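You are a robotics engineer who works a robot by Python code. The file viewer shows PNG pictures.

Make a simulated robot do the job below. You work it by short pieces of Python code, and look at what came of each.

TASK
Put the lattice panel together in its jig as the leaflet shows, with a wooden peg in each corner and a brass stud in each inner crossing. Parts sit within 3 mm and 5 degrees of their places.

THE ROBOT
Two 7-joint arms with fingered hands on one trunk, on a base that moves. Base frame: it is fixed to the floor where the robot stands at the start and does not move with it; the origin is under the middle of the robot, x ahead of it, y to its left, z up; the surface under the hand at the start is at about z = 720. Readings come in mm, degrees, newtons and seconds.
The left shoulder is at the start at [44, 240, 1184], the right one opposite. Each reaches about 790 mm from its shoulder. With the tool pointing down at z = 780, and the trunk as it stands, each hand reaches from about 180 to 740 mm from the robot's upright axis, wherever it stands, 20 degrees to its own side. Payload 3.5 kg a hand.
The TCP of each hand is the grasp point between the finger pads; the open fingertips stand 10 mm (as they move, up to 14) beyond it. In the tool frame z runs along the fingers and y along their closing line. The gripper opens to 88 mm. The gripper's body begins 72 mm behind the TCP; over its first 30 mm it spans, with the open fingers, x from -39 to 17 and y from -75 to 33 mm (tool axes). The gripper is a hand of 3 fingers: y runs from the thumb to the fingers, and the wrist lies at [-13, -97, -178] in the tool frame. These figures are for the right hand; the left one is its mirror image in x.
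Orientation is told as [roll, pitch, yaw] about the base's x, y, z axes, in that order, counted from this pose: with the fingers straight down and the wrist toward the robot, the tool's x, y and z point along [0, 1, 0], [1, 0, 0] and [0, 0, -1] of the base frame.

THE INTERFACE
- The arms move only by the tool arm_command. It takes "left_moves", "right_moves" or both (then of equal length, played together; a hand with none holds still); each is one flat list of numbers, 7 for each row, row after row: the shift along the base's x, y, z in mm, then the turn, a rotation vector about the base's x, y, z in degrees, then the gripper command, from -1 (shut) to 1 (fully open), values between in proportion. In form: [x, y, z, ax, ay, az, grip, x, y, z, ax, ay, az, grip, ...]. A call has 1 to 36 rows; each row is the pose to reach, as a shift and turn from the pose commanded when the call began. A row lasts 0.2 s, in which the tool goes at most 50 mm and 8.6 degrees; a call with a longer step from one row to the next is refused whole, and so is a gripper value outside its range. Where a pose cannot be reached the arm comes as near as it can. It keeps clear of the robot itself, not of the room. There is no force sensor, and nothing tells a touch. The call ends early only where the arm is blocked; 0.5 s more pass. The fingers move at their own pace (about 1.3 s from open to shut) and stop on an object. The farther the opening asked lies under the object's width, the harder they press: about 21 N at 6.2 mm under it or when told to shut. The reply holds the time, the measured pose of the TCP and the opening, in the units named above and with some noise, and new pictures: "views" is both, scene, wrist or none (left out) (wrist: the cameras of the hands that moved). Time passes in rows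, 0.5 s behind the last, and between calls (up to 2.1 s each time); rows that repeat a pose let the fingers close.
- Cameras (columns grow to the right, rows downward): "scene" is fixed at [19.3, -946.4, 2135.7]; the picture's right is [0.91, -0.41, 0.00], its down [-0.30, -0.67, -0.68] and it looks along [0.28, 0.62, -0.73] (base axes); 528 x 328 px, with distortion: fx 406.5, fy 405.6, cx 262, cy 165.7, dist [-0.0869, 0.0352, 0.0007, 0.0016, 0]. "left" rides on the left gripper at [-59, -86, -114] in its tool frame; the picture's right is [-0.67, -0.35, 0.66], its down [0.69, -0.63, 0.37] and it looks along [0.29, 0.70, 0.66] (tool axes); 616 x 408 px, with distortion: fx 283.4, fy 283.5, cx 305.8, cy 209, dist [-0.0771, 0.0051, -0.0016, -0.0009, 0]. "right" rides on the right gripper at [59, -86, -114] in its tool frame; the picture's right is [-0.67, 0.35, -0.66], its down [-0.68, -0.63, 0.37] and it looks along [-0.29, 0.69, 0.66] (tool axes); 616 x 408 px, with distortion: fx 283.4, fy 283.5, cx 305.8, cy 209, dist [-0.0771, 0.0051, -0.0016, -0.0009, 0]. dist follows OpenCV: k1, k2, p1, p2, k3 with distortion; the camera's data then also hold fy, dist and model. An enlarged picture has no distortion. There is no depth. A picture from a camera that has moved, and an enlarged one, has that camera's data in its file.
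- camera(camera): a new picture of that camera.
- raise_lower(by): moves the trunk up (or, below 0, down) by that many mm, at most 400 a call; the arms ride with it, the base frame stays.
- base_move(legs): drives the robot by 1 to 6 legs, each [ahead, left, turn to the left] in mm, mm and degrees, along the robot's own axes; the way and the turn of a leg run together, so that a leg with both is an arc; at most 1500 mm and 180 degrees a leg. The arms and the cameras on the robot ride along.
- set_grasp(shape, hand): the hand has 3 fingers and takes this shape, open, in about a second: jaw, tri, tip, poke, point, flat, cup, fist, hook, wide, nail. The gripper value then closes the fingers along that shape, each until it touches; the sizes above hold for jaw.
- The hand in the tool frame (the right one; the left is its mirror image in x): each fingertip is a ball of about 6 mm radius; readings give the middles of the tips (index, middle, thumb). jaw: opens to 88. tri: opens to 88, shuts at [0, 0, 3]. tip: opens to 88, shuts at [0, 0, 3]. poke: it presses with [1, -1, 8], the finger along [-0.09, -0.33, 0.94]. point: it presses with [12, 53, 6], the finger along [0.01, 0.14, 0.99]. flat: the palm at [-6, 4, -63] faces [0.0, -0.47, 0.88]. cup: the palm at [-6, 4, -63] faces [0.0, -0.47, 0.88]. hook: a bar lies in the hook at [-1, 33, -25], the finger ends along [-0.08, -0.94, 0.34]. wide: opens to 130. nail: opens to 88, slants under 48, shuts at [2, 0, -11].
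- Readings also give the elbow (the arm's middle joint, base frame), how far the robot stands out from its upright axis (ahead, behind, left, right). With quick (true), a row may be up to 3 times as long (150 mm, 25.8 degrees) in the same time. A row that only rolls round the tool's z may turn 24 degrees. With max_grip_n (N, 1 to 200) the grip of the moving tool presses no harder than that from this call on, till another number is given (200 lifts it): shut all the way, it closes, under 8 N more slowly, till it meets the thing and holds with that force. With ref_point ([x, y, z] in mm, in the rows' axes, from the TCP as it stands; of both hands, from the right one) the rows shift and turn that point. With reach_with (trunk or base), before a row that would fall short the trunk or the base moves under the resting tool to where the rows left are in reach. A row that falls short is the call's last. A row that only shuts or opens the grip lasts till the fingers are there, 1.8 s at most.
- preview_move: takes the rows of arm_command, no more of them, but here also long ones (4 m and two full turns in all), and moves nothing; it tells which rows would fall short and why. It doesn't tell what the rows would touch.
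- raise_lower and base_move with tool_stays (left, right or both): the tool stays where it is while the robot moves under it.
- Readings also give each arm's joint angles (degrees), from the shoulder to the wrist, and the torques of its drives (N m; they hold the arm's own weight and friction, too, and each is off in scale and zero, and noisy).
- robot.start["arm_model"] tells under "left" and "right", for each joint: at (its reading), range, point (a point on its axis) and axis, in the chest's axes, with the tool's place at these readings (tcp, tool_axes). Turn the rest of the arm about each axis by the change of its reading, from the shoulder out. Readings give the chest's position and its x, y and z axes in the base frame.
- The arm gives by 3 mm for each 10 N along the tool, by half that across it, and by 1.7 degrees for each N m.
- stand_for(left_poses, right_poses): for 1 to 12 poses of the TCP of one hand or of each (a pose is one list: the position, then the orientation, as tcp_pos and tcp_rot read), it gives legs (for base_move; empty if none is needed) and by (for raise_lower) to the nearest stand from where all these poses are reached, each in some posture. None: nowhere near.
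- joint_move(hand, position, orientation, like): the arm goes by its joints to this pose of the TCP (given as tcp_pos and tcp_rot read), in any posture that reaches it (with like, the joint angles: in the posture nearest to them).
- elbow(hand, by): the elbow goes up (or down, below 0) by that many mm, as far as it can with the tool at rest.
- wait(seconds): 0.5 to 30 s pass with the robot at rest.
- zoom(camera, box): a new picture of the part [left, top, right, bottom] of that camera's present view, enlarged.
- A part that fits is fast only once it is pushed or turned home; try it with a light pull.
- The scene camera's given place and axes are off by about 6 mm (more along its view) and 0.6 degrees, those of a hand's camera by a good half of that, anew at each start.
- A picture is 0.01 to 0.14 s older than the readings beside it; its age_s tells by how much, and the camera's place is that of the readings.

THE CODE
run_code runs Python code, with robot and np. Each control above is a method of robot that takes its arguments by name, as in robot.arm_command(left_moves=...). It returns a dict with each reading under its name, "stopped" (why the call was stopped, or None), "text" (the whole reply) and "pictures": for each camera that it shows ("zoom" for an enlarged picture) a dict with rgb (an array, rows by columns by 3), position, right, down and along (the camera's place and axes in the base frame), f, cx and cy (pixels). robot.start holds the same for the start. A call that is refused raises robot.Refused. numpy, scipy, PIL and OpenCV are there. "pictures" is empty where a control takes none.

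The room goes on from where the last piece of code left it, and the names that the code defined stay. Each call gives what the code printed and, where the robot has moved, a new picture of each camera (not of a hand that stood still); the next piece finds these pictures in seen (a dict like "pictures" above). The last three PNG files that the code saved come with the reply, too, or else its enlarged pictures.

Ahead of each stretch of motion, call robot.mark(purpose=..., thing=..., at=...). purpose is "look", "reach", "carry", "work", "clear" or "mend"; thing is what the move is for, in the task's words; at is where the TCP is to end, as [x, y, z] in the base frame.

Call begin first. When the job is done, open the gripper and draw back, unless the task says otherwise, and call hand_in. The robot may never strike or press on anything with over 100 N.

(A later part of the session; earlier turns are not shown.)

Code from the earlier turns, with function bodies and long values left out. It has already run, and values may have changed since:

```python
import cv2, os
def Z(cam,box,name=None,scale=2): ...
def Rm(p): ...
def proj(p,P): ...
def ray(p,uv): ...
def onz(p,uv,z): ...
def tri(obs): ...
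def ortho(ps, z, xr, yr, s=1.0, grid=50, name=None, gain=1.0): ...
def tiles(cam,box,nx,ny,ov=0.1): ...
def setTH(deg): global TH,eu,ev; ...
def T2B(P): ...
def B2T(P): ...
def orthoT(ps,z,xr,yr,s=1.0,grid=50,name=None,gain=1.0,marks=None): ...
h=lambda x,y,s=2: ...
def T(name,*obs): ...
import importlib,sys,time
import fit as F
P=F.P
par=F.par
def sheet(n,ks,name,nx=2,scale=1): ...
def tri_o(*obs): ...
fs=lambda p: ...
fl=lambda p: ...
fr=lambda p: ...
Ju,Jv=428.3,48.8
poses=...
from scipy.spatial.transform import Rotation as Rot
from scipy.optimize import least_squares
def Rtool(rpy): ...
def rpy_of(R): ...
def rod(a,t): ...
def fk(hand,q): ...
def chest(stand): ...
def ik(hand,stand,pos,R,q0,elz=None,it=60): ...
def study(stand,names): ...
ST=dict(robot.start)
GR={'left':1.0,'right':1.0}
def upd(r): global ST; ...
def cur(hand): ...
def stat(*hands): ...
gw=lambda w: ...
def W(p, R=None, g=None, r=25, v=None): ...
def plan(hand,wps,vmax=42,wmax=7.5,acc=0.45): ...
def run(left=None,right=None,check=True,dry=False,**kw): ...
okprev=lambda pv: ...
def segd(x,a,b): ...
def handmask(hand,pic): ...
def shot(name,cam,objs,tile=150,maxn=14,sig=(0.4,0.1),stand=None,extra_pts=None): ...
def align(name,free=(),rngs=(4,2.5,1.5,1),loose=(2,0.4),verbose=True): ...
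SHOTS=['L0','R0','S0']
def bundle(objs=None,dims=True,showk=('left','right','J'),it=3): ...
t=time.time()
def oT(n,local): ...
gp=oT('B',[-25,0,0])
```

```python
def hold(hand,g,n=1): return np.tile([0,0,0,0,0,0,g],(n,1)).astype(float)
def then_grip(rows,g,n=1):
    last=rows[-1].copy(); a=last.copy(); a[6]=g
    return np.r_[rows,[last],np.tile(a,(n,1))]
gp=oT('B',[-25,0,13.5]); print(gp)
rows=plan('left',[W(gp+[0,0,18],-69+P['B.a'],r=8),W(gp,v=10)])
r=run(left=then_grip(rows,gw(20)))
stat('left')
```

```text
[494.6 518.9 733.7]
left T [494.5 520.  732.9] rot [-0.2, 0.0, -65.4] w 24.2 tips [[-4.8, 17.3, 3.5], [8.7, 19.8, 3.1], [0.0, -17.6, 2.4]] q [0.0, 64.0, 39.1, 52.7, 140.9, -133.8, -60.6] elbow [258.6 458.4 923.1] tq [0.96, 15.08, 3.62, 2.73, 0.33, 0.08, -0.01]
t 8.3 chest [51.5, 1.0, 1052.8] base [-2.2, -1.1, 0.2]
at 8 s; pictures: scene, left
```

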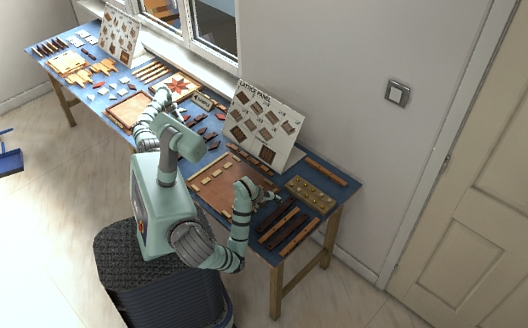

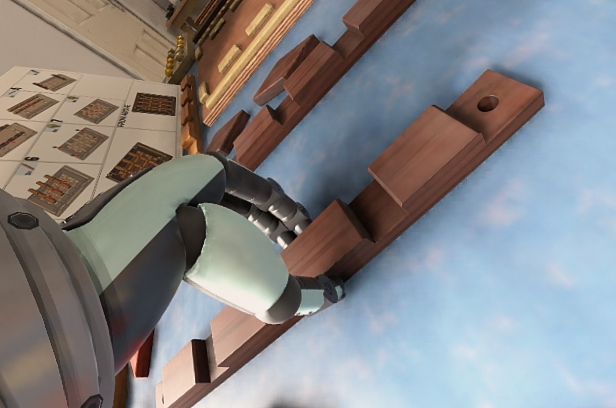

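```python
def clone(src,dst,free=True,on=None):
    F.addobj(dst,F.OBJ[src]['kind'],P[src+'.u'],P[src+'.v'],P[src+'.a'],on=on or F.OBJ[src]['on'],free=free)
    if free:
        for k in('z','rx','ry'): P[dst+'.'+k]=P[src+'.'+k]
def setpose(n,R_,t_):
    Rl=F.RT.T@R_; e=Rot.from_matrix(Rl).as_euler('xyz',degrees=True); tt=F.RT.T@t_
    vals={'u':tt[0],'v':tt[1],'z':tt[2]-P['z0']-(P['tb'] if F.OBJ[n]['on']=='jig' else 0),'rx':e[0],'ry':e[1],'a':e[2]}
    for k,v in vals.items(): P[n+'.'+k]=float(v); F.PR[n+'.'+k]=(float(v),F.PR[n+'.'+k][1])
def handpose(shotname):
    # hand pose as the picture tells it (camera mount fixed)
    s=F.SH[shotname]; hd=s['cam']; p0=np.array(s['st'][hd+'_tcp_pos']); R0_=Rtool(s['st'][hd+'_tcp_rot'])
    C,R_=F.campose(P,shotname); Q=dict(P); Q.update({k:0 for k in F.keys(shotname)}); C0,Rc0=F.campose(Q,shotname)
    D=R_.T@Rc0; return C+D@(p0-C0),D@R0_
def inhand(shotname,o):
    p_,R_=handpose(shotname); Ro,to=F.opose(P,o); return R_.T@Ro,R_.T@(to-p_)
def fitobj(name,o,rngs=(5,3,2,1.2,0.8)):
    keep=F.SH[name]['objs']
    for rng in rngs:
        F.measure(name,rng); sd=F.solve([name],F.keys(o),k=max(1,1.5*rng),it=3,verbose=rng==rngs[-1],extra=False)
    F.show(sd,F.keys(o)); return sd
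clone('B','Bg')
shot('L3','left',['A','Bg'],tile=200); fitobj('L3','Bg'); align('L3',F.keys('Bg'),rngs=(1.5,1),loose=None); F.show({},F.keys('Bg','L3'))
Ri,ti=inhand('L3','Bg'); print(Ri.round(3).tolist(),ti)
Z('left',[230,170,410,330],'a.png');
```

```text
L3 A:214/0.52 Bg:298/0.06
Bg.u=519.69(0.04)  Bg.v=520.99(0.07)  Bg.a=3.42(0.03)  Bg.z=1.52(0.07)  Bg.rx=-0.02(0.19)  Bg.ry=-0.04(0.04)
L3 A:220/0.08 Bg:299/0.06
Bg.u=519.69(0.00)  Bg.v=520.64(0.00)  Bg.a=3.38(0.00)  Bg.z=0.95(0.00)  Bg.rx=0.05(0.00)  Bg.ry=-0.07(0.00)  L3.tx=0.19(0.00)  L3.ty=-0.10(0.00)  L3.tz=0.63(0.00)  L3.rx=-0.03(0.00)  L3.ry=0.05(0.00)  L3.rz=0.07(0.00)
[[1.0, 0.003, -0.004], [0.003, -1.0, -0.0], [-0.004, 0.0, -1.0]] [25.2  0.6 11.1]
at 8 s; pictures: a.png
```

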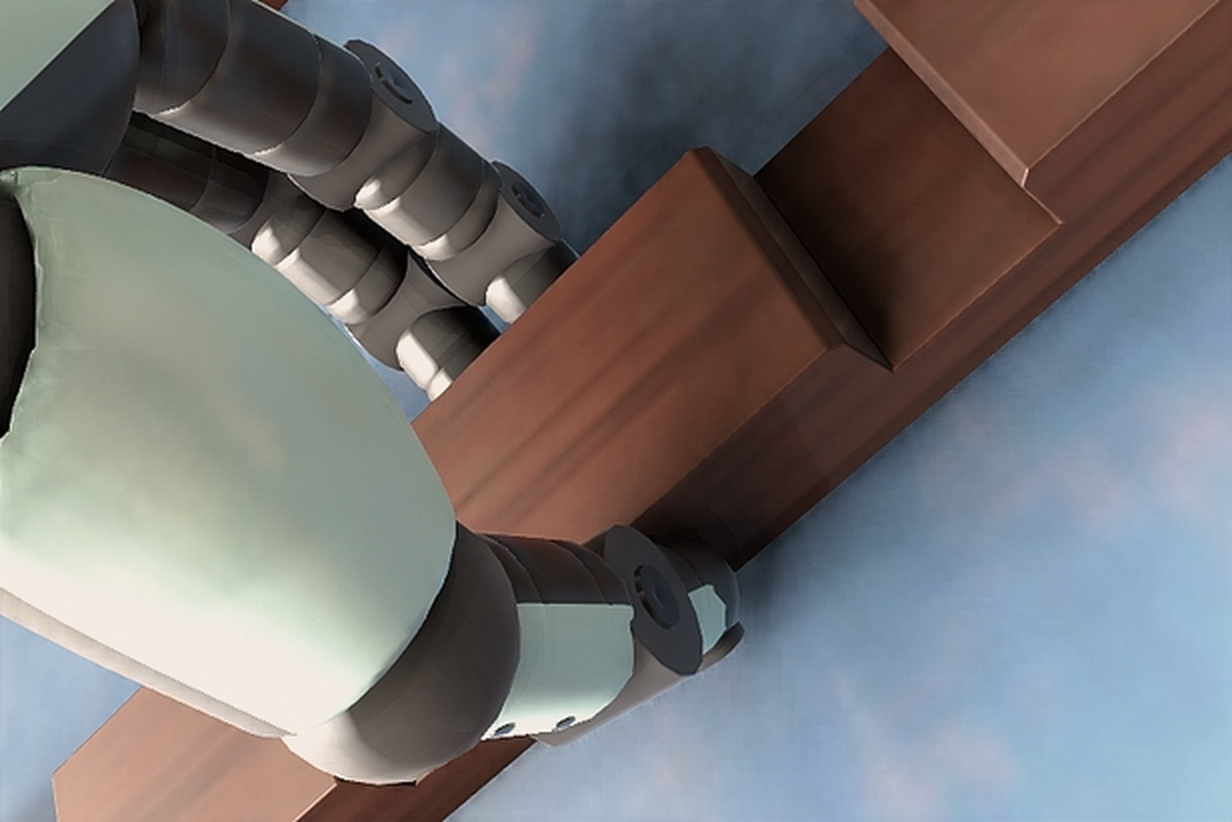

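```python
def slot(a,b,yaw,dz=0):
    Rj,tj=F.opose(P,'J'); return Rj@Rot.from_euler('z',yaw,degrees=True).as_matrix(), Rj@np.array([a,b,P['tb']+dz])+tj
def handfor(Ro,to,ih):
    Rh=Ro@ih[0].T; return B2T(to-Rh@ih[1]),Rh
ih=(Ri,ti)
pt,Rt=handfor(*slot(1.5*P['p'],0,90,20),ih); print(pt,rpy_of(Rt))
pe_,_=handfor(*slot(1.5*P['p'],0,90,0),ih)
robot.mark(purpose='carry',thing='first dark long rail',at=[float(x) for x in T2B(pe_)])
p0=B2T(cur('left')[0])
rows=plan('left',[W(p0+[0,0,50],r=25,v=20),W([485,270,800],-15,r=100),W(pt+[0,0,25],Rt,r=20),W(pt,v=15)])
r=run(left=rows); stat('left')
def held_shot(name,hand,o,kind,ih,objs,tile=170):
    F.addobj(o,kind,0,0,0,on='jig',free=True); p_,R_=cur(hand); setpose(o,R_@ih[0],p_+R_@ih[1])
    shot(name,hand,objs+[o],tile=tile)
    for rng in (5,3,2,1.2,0.8):
        F.measure(name,rng); sd=F.solve([name],F.keys(o)+(F.keys(name) if rng<4 else []),k=max(1,1.5*rng),it=3,verbose=rng==0.8,extra=False)
    F.show(sd,F.keys(o,name)); ih2=inhand(name,o)
    print('in hand',ih2[1],Rot.from_matrix(ih2[0]@ih[0].T).as_rotvec(degrees=True)); return ih2
ih=held_shot('L4','left','Bh','LD',ih,['J','C'])
sheet('L4',range(min(6,len(F.SH['L4']['pics']))),'a.png')
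```

```text
[532.1  25.7 763.4] [-0.2  0.  21.3]
left T [531.9  25.  764.2] rot [0.2, 0.2, 21.3] w 25.1 tips [[-6.2, 18.3, 2.5], [8.4, 19.6, 2.1], [-0.5, -18.9, 1.9]] q [35.5, 38.5, -25.1, 127.6, 63.2, -135.8, 114.6] elbow [361.2 287.9 825.1] tq [7.72, 4.44, 3.9, 3.89, -0.36, -0.04, -0.03]
t 12.4 chest [52.2, 0.6, 1053.4] base [-2.2, -1.1, 0.2]
L4 J:202/0.09 C:143/0.05 Bh:169/0.32
Bh.u=532.34(0.15)  Bh.v=51.11(0.07)  Bh.a=88.69(0.06)  Bh.z=23.46(0.12)  Bh.rx=-2.29(0.41)  Bh.ry=1.74(0.07)  L4.tx=0.47(0.13)  L4.ty=-0.51(0.14)  L4.tz=-0.94(0.07)  L4.rx=-0.10(0.04)  L4.ry=-0.02(0.03)  L4.rz=0.12(0.03)
in hand [26.8  1.3  9.1] [-2.5 -2.3  1.4]
at 12 s; pictures: scene, left, a.png
```

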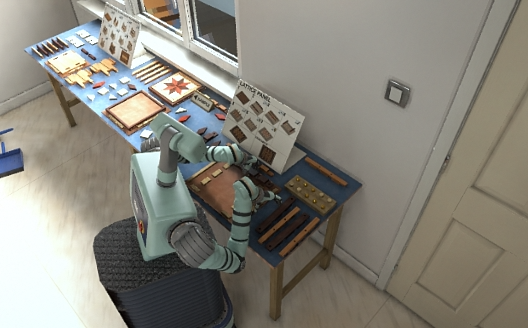

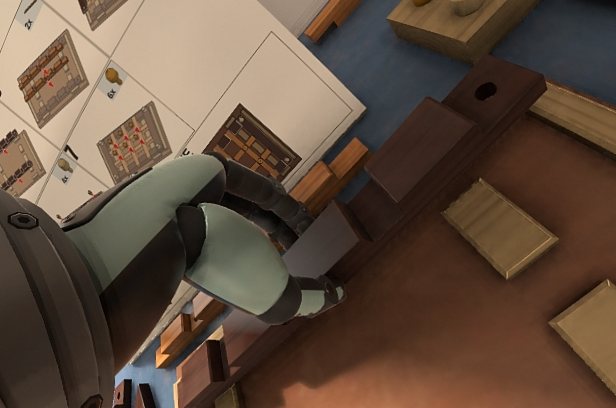

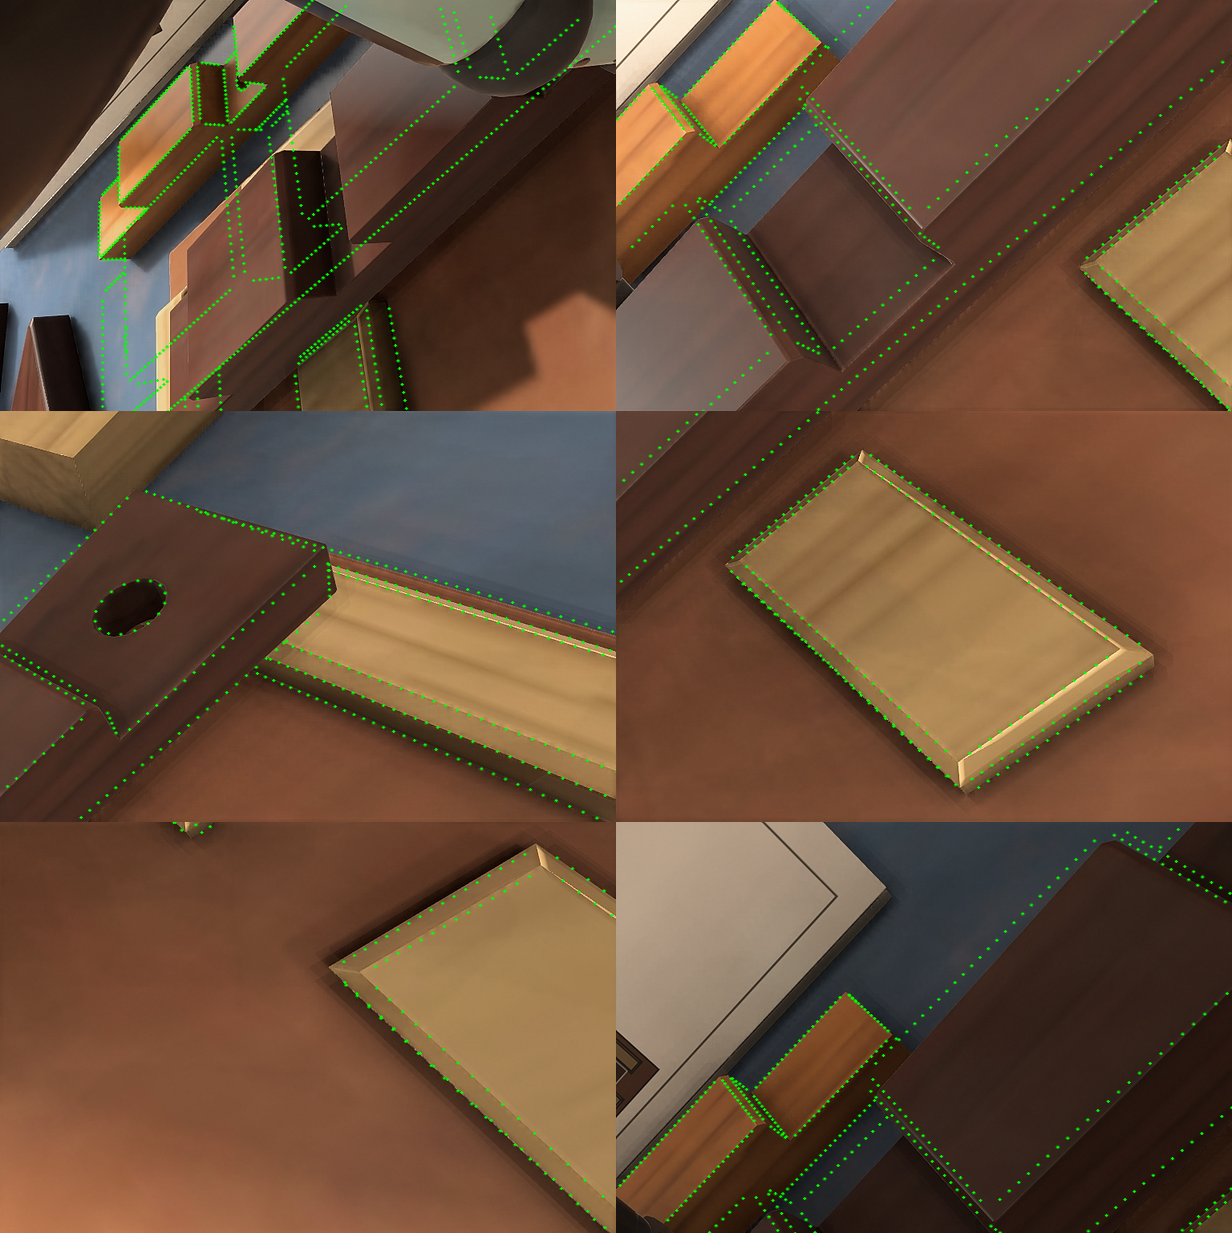

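```python
def score(name,o,tol=0.3):
    s=F.SH[name]; keep=s['objs']; s['objs']=[o]; n_all=len(F.samples(name)[o]['idx']); F.measure(name,1.0); s['objs']=keep
    ob=s['obs'].get(o)
    if ob is None: return 0
    r_=F.res1(*F.campose(P,name),F.world(P,o)[0],ob)*ob['sg']*ob['z']
    return float((np.abs(r_)<tol).sum())
def search(name,o,ih0,tilts=(0,-3,3,-6,6),yaws=(0,-3,3),rolls=(0,),good=None):
    s=F.SH[name]; keep=s['objs']; p_,R_=handpose(name); res=[]
    for tl in tilts:
      for yw in yaws:
        for rl in rolls:
            D=Rot.from_rotvec([rl,tl,yw],degrees=True).as_matrix(); c=np.array([0,0,2.5])
            setpose(o,R_@D@ih0[0],p_+R_@(c+D@(ih0[1]-c))); s['objs']=[o]
            for rng in (4,2.5,1.5):
                F.measure(name,rng,step=6); F.solve([name],F.keys(o),k=2*rng,it=2,extra=False)
            res.append((score(name,o),(rl,tl,yw),{k:P[k] for k in F.keys(o)}))
    s['objs']=keep; res.sort(key=lambda a:-a[0]); print([(a[0],a[1]) for a in res[:6]]); P.update(res[0][2])
    for rng in (1.5,1,0.7):
        F.measure(name,rng); sd=F.solve([name],F.keys(o,name),k=max(1,1.5*rng),it=3,verbose=rng==0.7,extra=False)
    F.show(sd,F.keys(o,name)); ih2=inhand(name,o)
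    print('in hand',ih2[1],Rot.from_matrix(ih2[0]@ih0[0].T).as_rotvec(degrees=True)); return ih2
t=time.time(); ih=search('L4','Bh',(Ri,ti),tilts=(0,3,-3,6,-6,9,-9)); print(time.time()-t)
sheet('L4',range(min(6,len(F.SH['L4']['pics']))),'a.png')
```

```text
[(109.0, (0, -6, 3)), (93.0, (0, -3, 0)), (80.0, (0, -6, 0)), (76.0, (0, -9, 3)), (73.0, (0, 3, -3)), (70.0, (0, 0, 0))]
L4 J:208/0.09 C:170/0.06 Bh:193/0.19
Bh.u=534.75(0.12)  Bh.v=50.49(0.07)  Bh.a=87.21(0.05)  Bh.z=16.59(0.10)  Bh.rx=-0.82(0.38)  Bh.ry=5.00(0.05)  L4.tx=0.49(0.13)  L4.ty=-0.48(0.14)  L4.tz=-0.94(0.07)  L4.rx=-0.08(0.04)  L4.ry=-0.02(0.03)  L4.rz=0.11(0.02)
in hand [26.1  3.7 16. ] [-0.9 -5.6  2.9]
3.535451889038086
at 12 s; pictures: a.png
```

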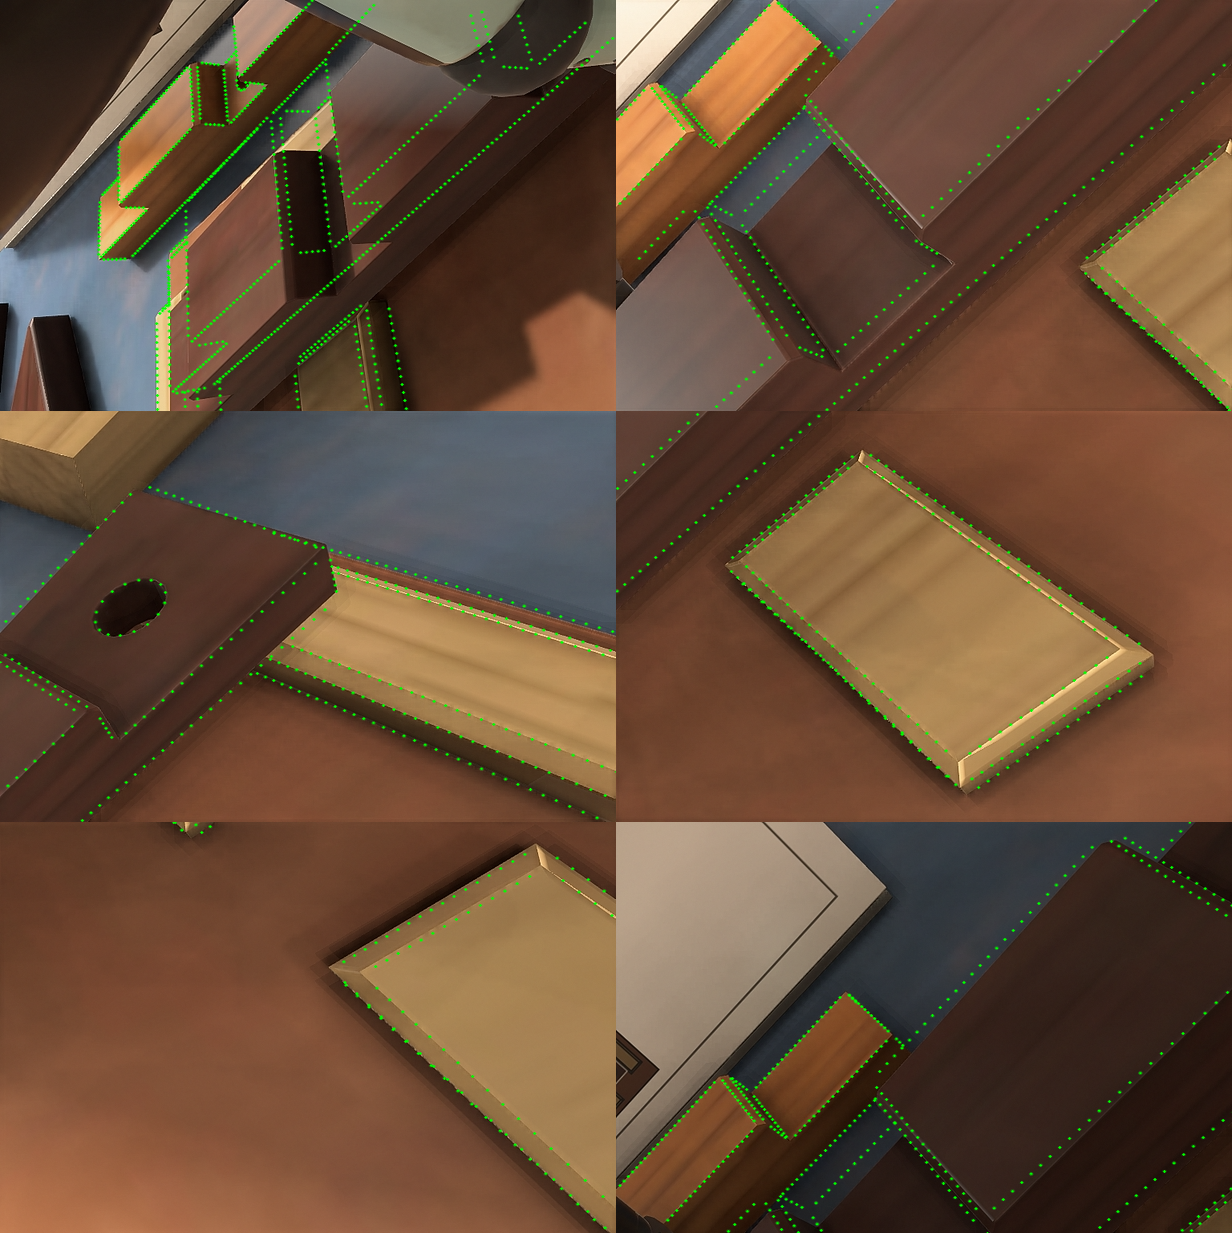

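```python
def pnp(name,o,pts):
    pics=F.fixed(name); ks=F.keys(o)
    def f(x):
        Q=dict(P); Q.update(dict(zip(ks,x))); R_,t_=F.opose(Q,o)
        return np.concatenate([proj(pics[k],(R_@np.array(X,float)+t_)[None])[0]-np.array(uv) for k,uv,X in pts])
    s=least_squares(f,[P[k] for k in ks],loss='soft_l1',f_scale=2); P.update(dict(zip(ks,s.x)))
    for k in ks: F.PR[k]=(P[k],F.PR[k][1])
    print('pnp',s.fun.round(0)); F.show({},ks)
pnp('L4','Bh',[(0,(335,296),(80.3,15,10)),(0,(390,243),(59.7,15,10)),(0,(350,243),(58.3,15,20)),(1,(306,228),(-81.7,15,20)),(1,(192,101),(-81.7,-15,20)),(1,(337,264),(-80.3,15,10)),(1,(225,370),(-59.7,15,10)),(2,(130,196),(-140,0,10)),(2,(327,135),(-155,15,10)),(2,(119,328),(-124.7,15,10))])
def refine(name,o,ih0,rngs=(1.5,1,0.7)):
    for rng in rngs:
        F.measure(name,rng); sd=F.solve([name],F.keys(o,name),k=max(1,1.5*rng),it=3,verbose=rng==rngs[-1],extra=False)
    F.show(sd,F.keys(o,name)); ih2=inhand(name,o)
    print('in hand',ih2[1],Rot.from_matrix(ih2[0]@ih0[0].T).as_rotvec(degrees=True)); return ih2
ih=refine('L4','Bh',(Ri,ti))
sheet('L4',range(min(6,len(F.SH['L4']['pics']))),'a.png')
```

```text
pnp [ 0. -0.  1.  0. -3. -2. -0.  1. -1. -0.  2. -0.  1.  1. -2.  2. -1. -3.  1.  0.]
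Bh.u=528.61(0.00)  Bh.v=50.55(0.00)  Bh.a=89.68(0.00)  Bh.z=16.25(0.00)  Bh.rx=2.56(0.00)  Bh.ry=4.83(0.00)
L4 J:243/0.10 C:182/0.05 Bh:279/0.06
Bh.u=528.91(0.09)  Bh.v=50.69(0.06)  Bh.a=89.56(0.04)  Bh.z=16.56(0.09)  Bh.rx=1.29(0.20)  Bh.ry=4.98(0.05)  L4.tx=0.52(0.13)  L4.ty=-0.45(0.13)  L4.tz=-0.95(0.07)  L4.rx=-0.08(0.04)  L4.ry=-0.03(0.03)  L4.rz=0.11(0.02)
in hand [26.4 -2.1 16. ] [ 1.1 -5.5  0.6]
at 12 s; pictures: a.png
```

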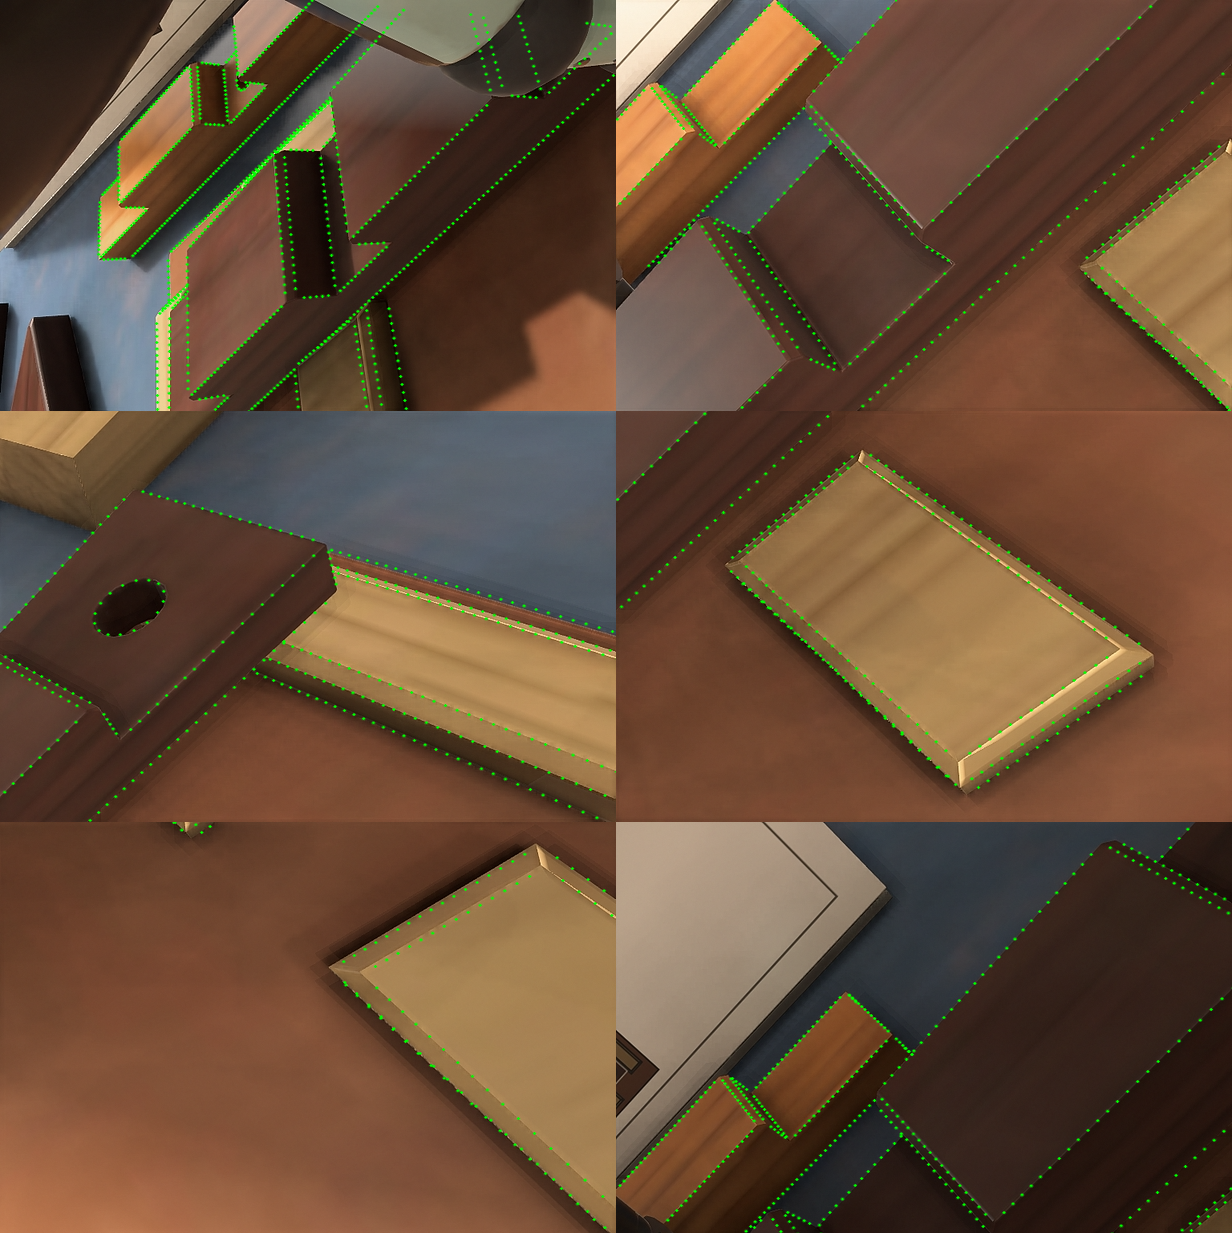

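```python
def delta_rows(hand,name,o,Ro,to,n=3,g=None,rot_scale=(1,1,1)):
    # move the hand so that object o (as seen in shot name) comes to Ro,to
    p_,R_=handpose(name); Rc,tc=F.opose(P,o); rv=Rot.from_matrix(Ro@Rc.T).as_rotvec(degrees=True)
    rv=Rc@(np.array(rot_scale)*(Rc.T@rv)); rows=[]
    for s in (0.5-0.5*np.cos(np.pi*np.arange(1,n+1)/n)):
        D=Rot.from_rotvec(rv*s,degrees=True).as_matrix(); rows.append(np.r_[tc+(to-tc)*s+D@(p_-tc)-p_,rv*s,GR[hand] if g is None else g])
    return np.array(rows)
rows=delta_rows('left','L4','Bh',*slot(1.5*P['p'],0,90,11),n=4,g=-1,rot_scale=(0,1,1)); print(rows)
r=run(left=rows); stat('left')
def held_shot(name,hand,o,kind,ih,objs,tile=170,stand=None,**kw):
    F.addobj(o,kind,0,0,0,on='jig',free=True); p_,R_=cur(hand); setpose(o,R_@ih[0],p_+R_@ih[1])
    shot(name,hand,objs+[o],tile=tile,stand=stand)
    F.SH[name]['objs']=objs; align(name,rngs=(2.5,1.5),loose=None,verbose=False); F.SH[name]['objs']=objs+[o]
    ih2=search(name,o,ih,**kw); sheet(name,range(min(6,len(F.SH[name]['pics']))),'a.png'); return ih2
ih=held_shot('L5','left','Bh2','LD',ih,['J','C'],tilts=(0,2,-2,4,-4),yaws=(0,-1.5,1.5))
F.show({},F.keys('J'))
```

```text
[[ 0.6  0.  -1.2  0.7  0.3  0.1 -1. ]
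 [ 2.1  0.2 -3.9  2.3  0.9  0.2 -1. ]
 [ 3.5  0.3 -6.8  4.   1.5  0.4 -1. ]
 [ 4.1  0.4 -7.9  4.6  1.8  0.5 -1. ]]
left T [536.2  23.  757.3] rot [4.9, 0.1, 21.8] w 24.1 tips [[-3.8, 17.5, 3.2], [9.2, 18.7, 2.7], [-1.8, -18.8, 2.2]] q [37.3, 36.4, -27.3, 124.6, 63.0, -140.9, 115.8] elbow [364.  270.7 818.4] tq [8.94, 3.11, 3.38, 3.62, -0.41, -0.18, 0.05]
t 13.5 chest [52.3, 0.5, 1053.4] base [-2.2, -1.1, 0.2]
[(262.0, (0, -2, -1.5)), (227.0, (0, -4, 0)), (221.0, (0, -4, -1.5)), (90.0, (0, 0, 0)), (83.0, (0, -2, 0)), (83.0, (0, -2, 1.5))]
L5 J:234/0.08 C:187/0.06 Bh2:271/0.06
Bh2.u=531.38(0.09)  Bh2.v=50.39(0.06)  Bh2.a=93.62(0.04)  Bh2.z=10.29(0.09)  Bh2.rx=0.91(0.20)  Bh2.ry=1.63(0.05)  L5.tx=-0.14(0.14)  L5.ty=1.43(0.13)  L5.tz=-1.08(0.06)  L5.rx=-0.04(0.04)  L5.ry=0.13(0.04)  L5.rz=0.01(0.03)
in hand [25.6 -2.6 17.1] [-0.1 -1.2 -3.6]
J.u=427.59(0.00)  J.v=50.68(0.00)  J.a=0.09(0.00)
at 13 s; pictures: scene, left, a.png
```

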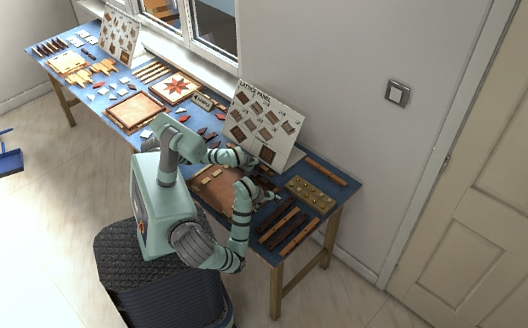

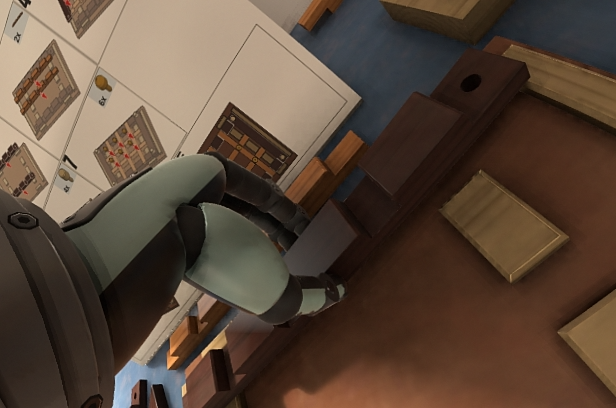

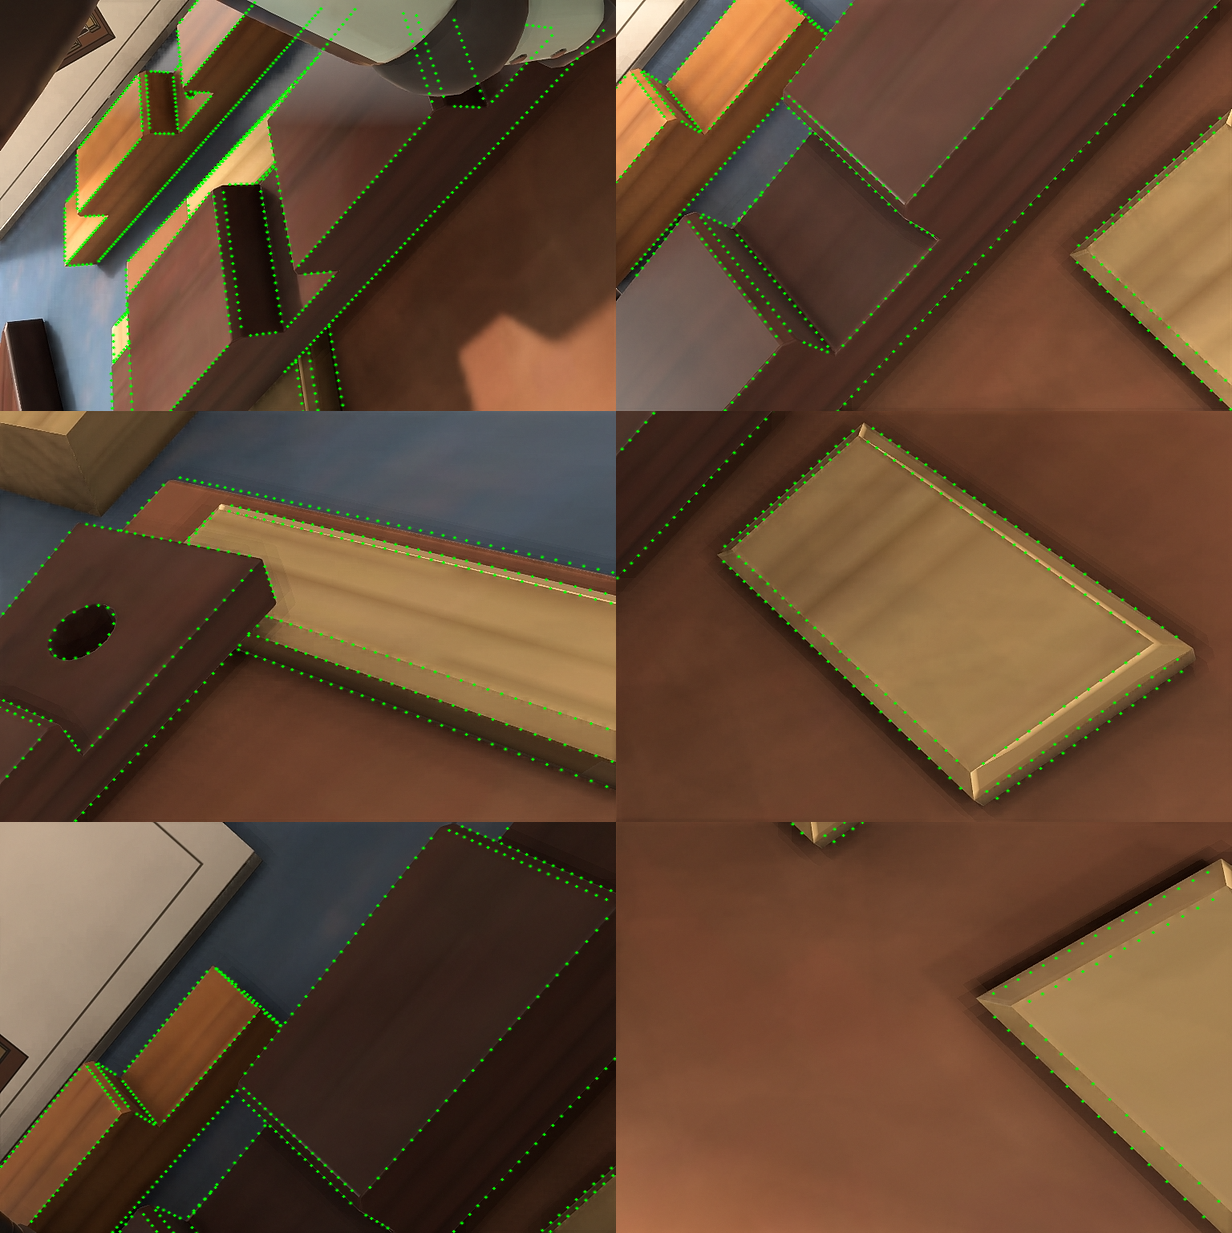

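```python
def rotrows(rvT,shiftT=(0,0,0),n=3,g=-1,base=None):
    s=(0.5-0.5*np.cos(np.pi*np.arange(1,n+1)/n))[:,None]
    b=np.zeros(6) if base is None else base[:6]
    return np.c_[b[:3]+s*T2B(shiftT),b[3:]+s*T2B(rvT),np.full(n,g)]
a=rotrows([0,0,-3.8],n=3); b=rotrows([-1.5,0,0],n=2,base=a[-1])
r=run(left=np.r_[a,b]); stat('left')
ih=held_shot('L6','left','Bh3','LD',ih,['J','C'],tilts=(0,2,-2),yaws=(0,-2,2,4))
```

```text
left T [536.3  23.5 756.8] rot [3.7, 0.0, 18.2] w 23.7 tips [[-3.8, 17.5, 3.2], [9.2, 18.7, 2.7], [-1.8, -18.8, 2.2]] q [36.7, 39.4, -27.5, 125.6, 61.5, -133.7, 110.5] elbow [366.5 287.9 827.8] tq [8.17, 3.63, 3.82, 3.94, -0.39, -0.19, -0.01]
t 14.9 chest [52.3, 0.5, 1053.4] base [-2.2, -1.1, 0.2]
[(265.0, (0, 0, 0)), (264.0, (0, 0, -2)), (263.0, (0, -2, 0)), (263.0, (0, -2, 2)), (178.0, (0, 2, -2)), (128.0, (0, 2, 0))]
L6 J:239/0.08 C:198/0.05 Bh3:278/0.06
Bh3.u=533.81(0.09)  Bh3.v=50.60(0.06)  Bh3.a=90.33(0.04)  Bh3.z=8.70(0.09)  Bh3.rx=1.10(0.20)  Bh3.ry=3.07(0.05)  L6.tx=-0.54(0.14)  L6.ty=0.57(0.12)  L6.tz=-0.90(0.06)  L6.rx=-0.05(0.04)  L6.ry=-0.13(0.04)  L6.rz=0.10(0.02)
in hand [25.  -3.1 18.6] [ 0.4 -0.5 -0.2]
at 15 s; pictures: scene, left, a.png
```

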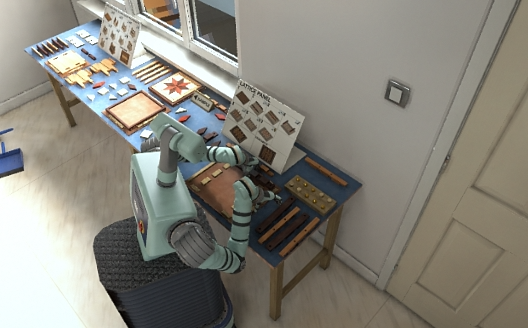

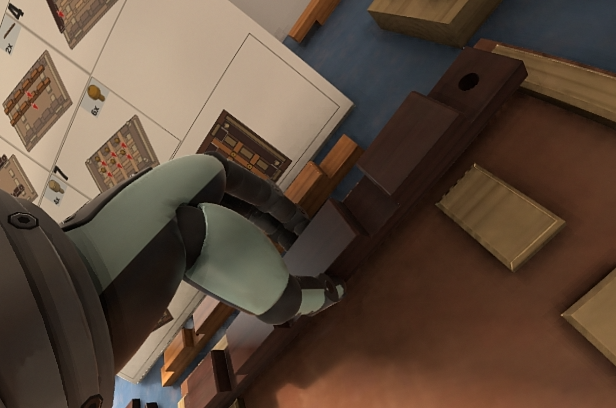

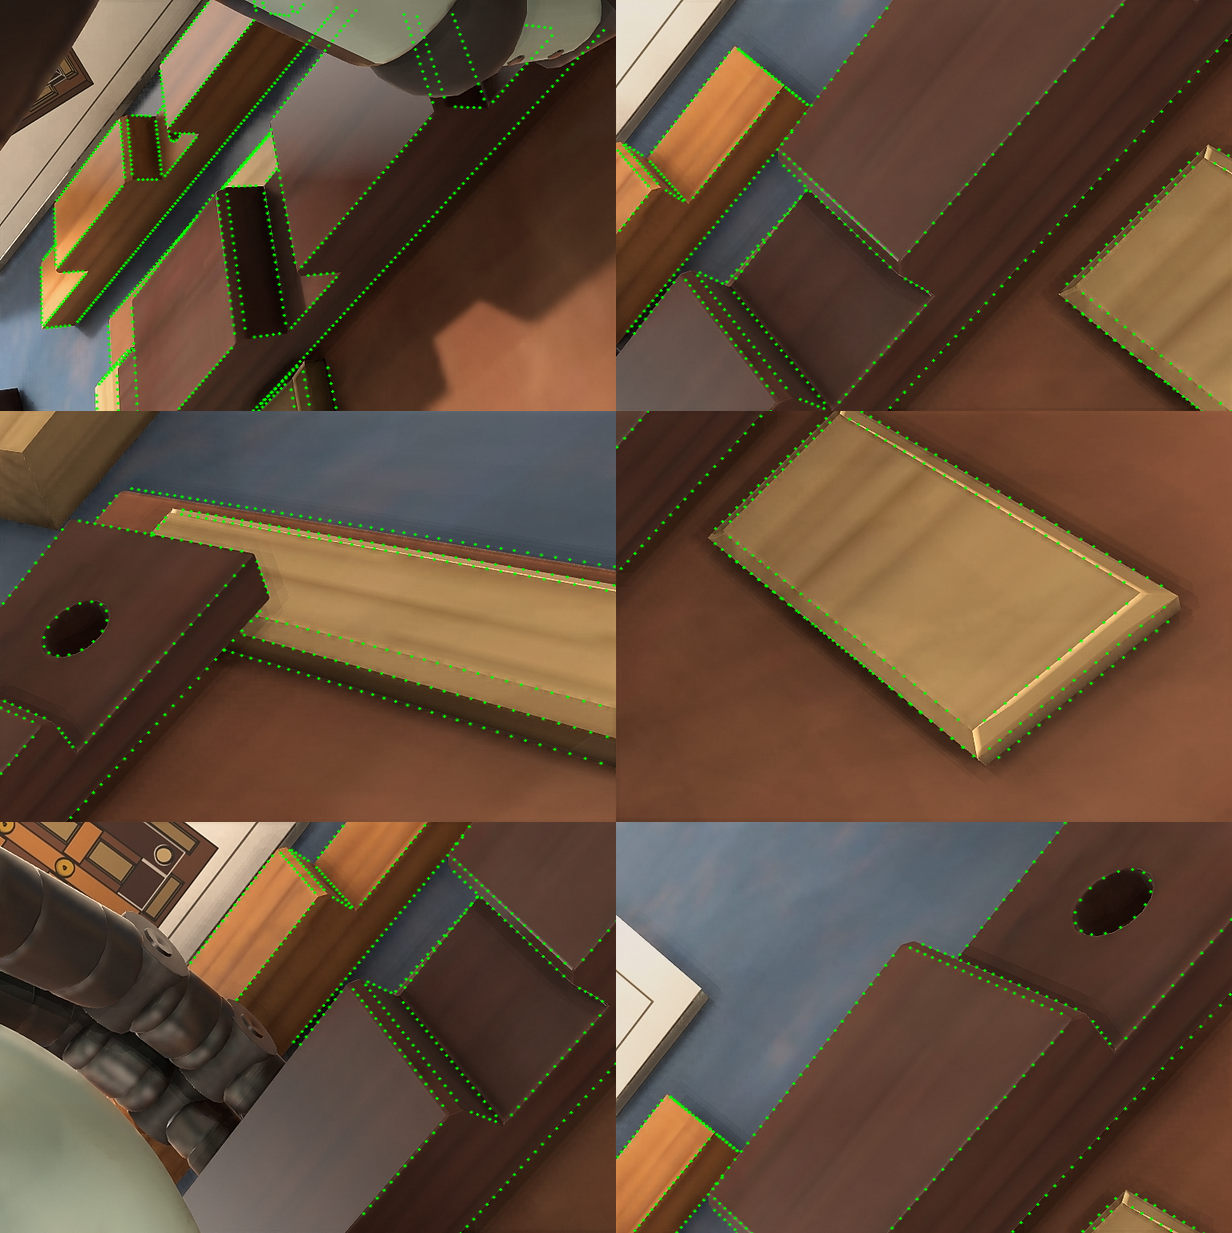

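```python
rows=delta_rows('left','L6','Bh3',*slot(1.5*P['p'],0,90,-1.0),n=4,g=-1,rot_scale=(0,0.5,1)); rows[:,2]-=np.linspace(0.2,0.8,4); print(rows)
r=run(left=rows); stat('left')
ih=held_shot('L7','left','Bh4','LD',ih,['J','C'],tilts=(0,2,-2),yaws=(0,-2,2))
```

```text
[[ -0.2  -0.1  -1.7   0.2   0.1  -0.   -1. ]
 [ -0.6  -0.3  -5.6   0.7   0.3  -0.1  -1. ]
 [ -1.   -0.6  -9.5   1.2   0.5  -0.2  -1. ]
 [ -1.1  -0.6 -11.2   1.4   0.5  -0.2  -1. ]]
left T [535.7  24.6 745.7] rot [5.0, 0.2, 17.7] w 23.8 tips [[-4.6, 16.8, 3.0], [8.8, 18.1, 1.5], [-1.8, -18.8, 2.2]] q [36.5, 39.1, -29.2, 124.4, 59.4, -132.6, 109.6] elbow [362.2 286.6 825.5] tq [7.38, 2.74, 2.52, 3.42, 0.4, 0.12, -0.14]
t 16.0 chest [52.4, 0.7, 1053.5] base [-2.2, -1.1, 0.2]
[(245.0, (0, 2, -2)), (243.0, (0, 2, 0)), (202.0, (0, 2, 2)), (177.0, (0, 0, 0)), (165.0, (0, 0, 2)), (137.0, (0, -2, 2))]
L7 J:305/0.12 C:193/0.05 Bh4:264/0.08
Bh4.u=532.81(0.09)  Bh4.v=50.47(0.06)  Bh4.a=89.88(0.04)  Bh4.z=0.00(0.09)  Bh4.rx=0.54(0.20)  Bh4.ry=-0.10(0.05)  L7.tx=0.92(0.13)  L7.ty=0.14(0.12)  L7.tz=-0.69(0.06)  L7.rx=-0.00(0.04)  L7.ry=-0.00(0.04)  L7.rz=-0.21(0.02)
in hand [25.3 -3.4 15.3] [-0.5  2.2  0. ]
at 16 s; pictures: scene, left, a.png
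```

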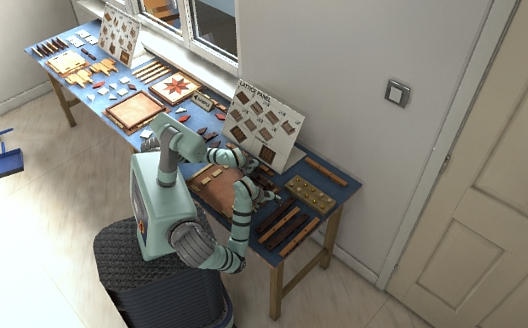

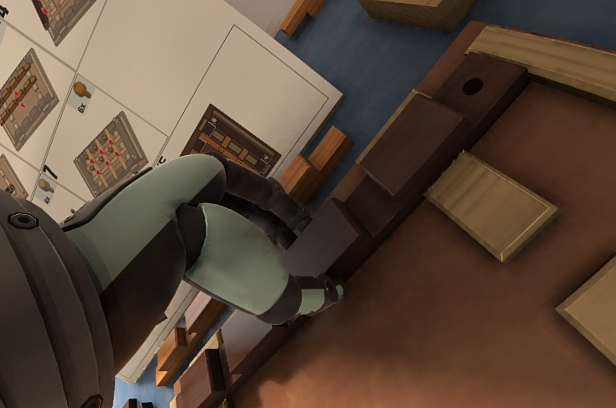

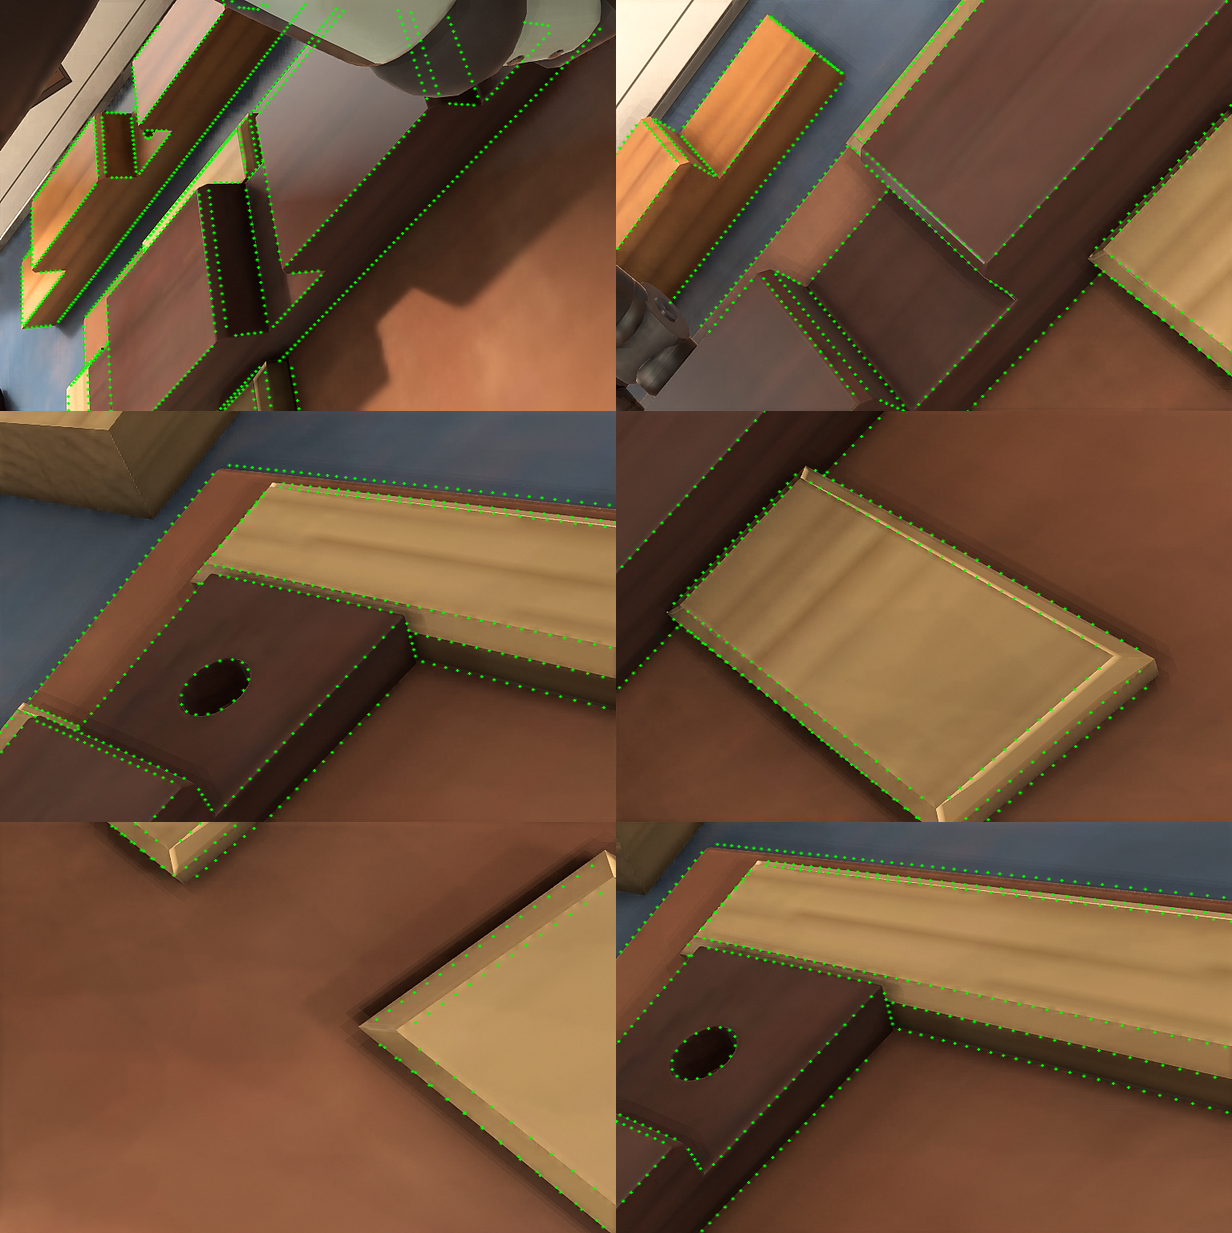

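```python
for z_ in (742,775,795):
  print(z_,robot.stand_for(left_poses=[list(T2B([322.4,52,z_]))+[0,0,21],list(T2B([462,375,730]))+[0,0,-69],list(T2B([603,117,730]))+[0,0,21]])['text'].replace('\n',' '))
def chest(stand):
    u,v,hd,dz=stand; Rz=Rot.from_euler('z',hd+21,degrees=True).as_matrix()
    return T2B([u,v,0])+Rz@[3-0.376*dz,1,1185.6+dz], Rz@Rot.from_euler('y',5.8-0.0715*dz,degrees=True).as_matrix()
poses['A']=('left',[462,375,730],-69);poses['near rail']=('left',[322.4,52,742],21);poses['nr hover']=('left',[322.4,52,775],21)
for dz in (-30,0,30): study((0,0,-21,dz),['A','near rail','nr hover','C'])
```

```text
742 legs: [[-75.0, 75.0, 0.0]] by: 0.0
775 legs: [[-75.0, 75.0, 0.0]] by: 0.0
795 legs: [[0.0, 75.0, 0.0]] by: 100.0
stand (0, 0, -21, -30)
  A          err   0.1 [  -5.   48.   20.   76.  120. -105.  -64.] elbow [195. 430. 959.] wrist(chest) [ 291.  610. -210.]
  near rail  err   0.1 [ -14.   16.  -37.  133.    1. -101.   85.] elbow [ 69. 301. 872.] wrist(chest) [ 204.  140. -210.]
  nr hover   err   0.1 [ -15.   12.  -35.  138.    3. -107.   81.] elbow [ 60. 284. 869.] wrist(chest) [ 199.  140. -177.]
  C          err   0.0 [ 20.  31. -14.  94.  32. -81.  67.] elbow [278. 304. 902.] wrist(chest) [ 442.  301. -186.]
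stand (0, 0, -21, 0)
  A          err   0.1 [  -1.   44.   19.   69.  115. -106.  -68.] elbow [201. 412. 973.] wrist(chest) [ 298.  610. -249.]
  near rail  err   0.0 [-13.  18. -38. 126.   0. -96.  88.] elbow [ 76. 309. 901.] wrist(chest) [ 210.  140. -246.]
  nr hover   err   0.1 [ -14.   16.  -36.  132.    3. -102.   85.] elbow [ 69. 300. 899.] wrist(chest) [ 207.  140. -213.]
  C          err   0.0 [ 20.  29. -16.  85.  27. -74.  65.] elbow [272. 294. 931.] wrist(chest) [ 449.  301. -231.]
stand (0, 0, -21, 30)
  A          err   0.0 [   3.   40.   20.   59.  108. -107.  -74.] elbow [211. 392. 991.] wrist(chest) [ 301.  610. -289.]
  near rail  err   0.0 [-13.  19. -39. 118.  -1. -90.  90.] elbow [ 81. 313. 930.] wrist(chest) [ 214.  140. -283.]
  nr hover   err   0.0 [-13.  18. -38. 125.   2. -97.  88.] elbow [ 76. 309. 930.] wrist(chest) [ 212.  140. -250.]
  C          err   0.0 [ 20.  27. -18.  76.  24. -66.  63.] elbow [269. 283. 963.] wrist(chest) [ 453.  301. -277.]
at 16 s; pictures: scene
```

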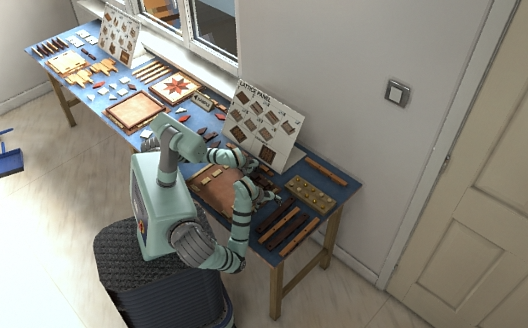

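```python
def sf(hand,*ps): return robot.stand_for(**{hand+'_poses':[list(map(float,T2B(p_)))+[0,0,y] for p_,y in ps]})['text'].replace('\n',' ')
def pvw(hand,p_,yaw):
    p0,R_=cur(hand); return robot.preview_move(**{hand+'_moves':[float(x) for x in list(T2B(p_)-p0)+list(Rot.from_matrix(Rtool([0,0,yaw])@R_.T).as_rotvec(degrees=True))+[0]]})['text'].split('\n')[0]
for p_,y in [([322.4,52,742],21),([322.4,52,770],21),([322.4,52,795],21),([462,375,730],-69),([603,117,730],21)]:
    print(p_,sf('left',(p_,y)),'|',pvw('left',p_,y))
print(sf('left',([322.4,52,742],21),([322.4,52,770],21),([603,117,730],21)))
print(sf('left',([322.4,52,742],21),([322.4,52,770],21),([462,375,730],-69)))
```

```text
[322.4, 52, 742] legs: [] by: 100.0 | left hand would fall short: row 1 (row 1: joint 4 at its end (1 is at the shoulder); short by 96.0 mm and 2.0 degrees; the last pose is in reach with the trunk moved by 50.0 mm; with reach_with the robot looks for a place from which the rows are in reach)
[322.4, 52, 770] legs: [] by: 100.0 | left hand would fall short: row 1 (row 1: joint 4 at its end (1 is at the shoulder); short by 107.0 mm and 3.0 degrees; the last pose is in reach with the trunk moved by 100.0 mm; with reach_with the robot looks for a place from which the rows are in reach)
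[322.4, 52, 795] legs: [] by: 100.0 | left hand would fall short: row 1 (row 1: joint 4, 6 at its end (1 is at the shoulder); short by 116.0 mm and 3.0 degrees; the last pose is in reach with the trunk moved by 100.0 mm; with reach_with the robot looks for a place from which the rows are in reach)
[462, 375, 730] legs: [] by: 0.0 | every row is in reach
[603, 117, 730] legs: [] by: 0.0 | every row is in reach
legs: [] by: 100.0
legs: [[-75.0, 75.0, 0.0]] by: 0.0
at 16 s; pictures: scene
```

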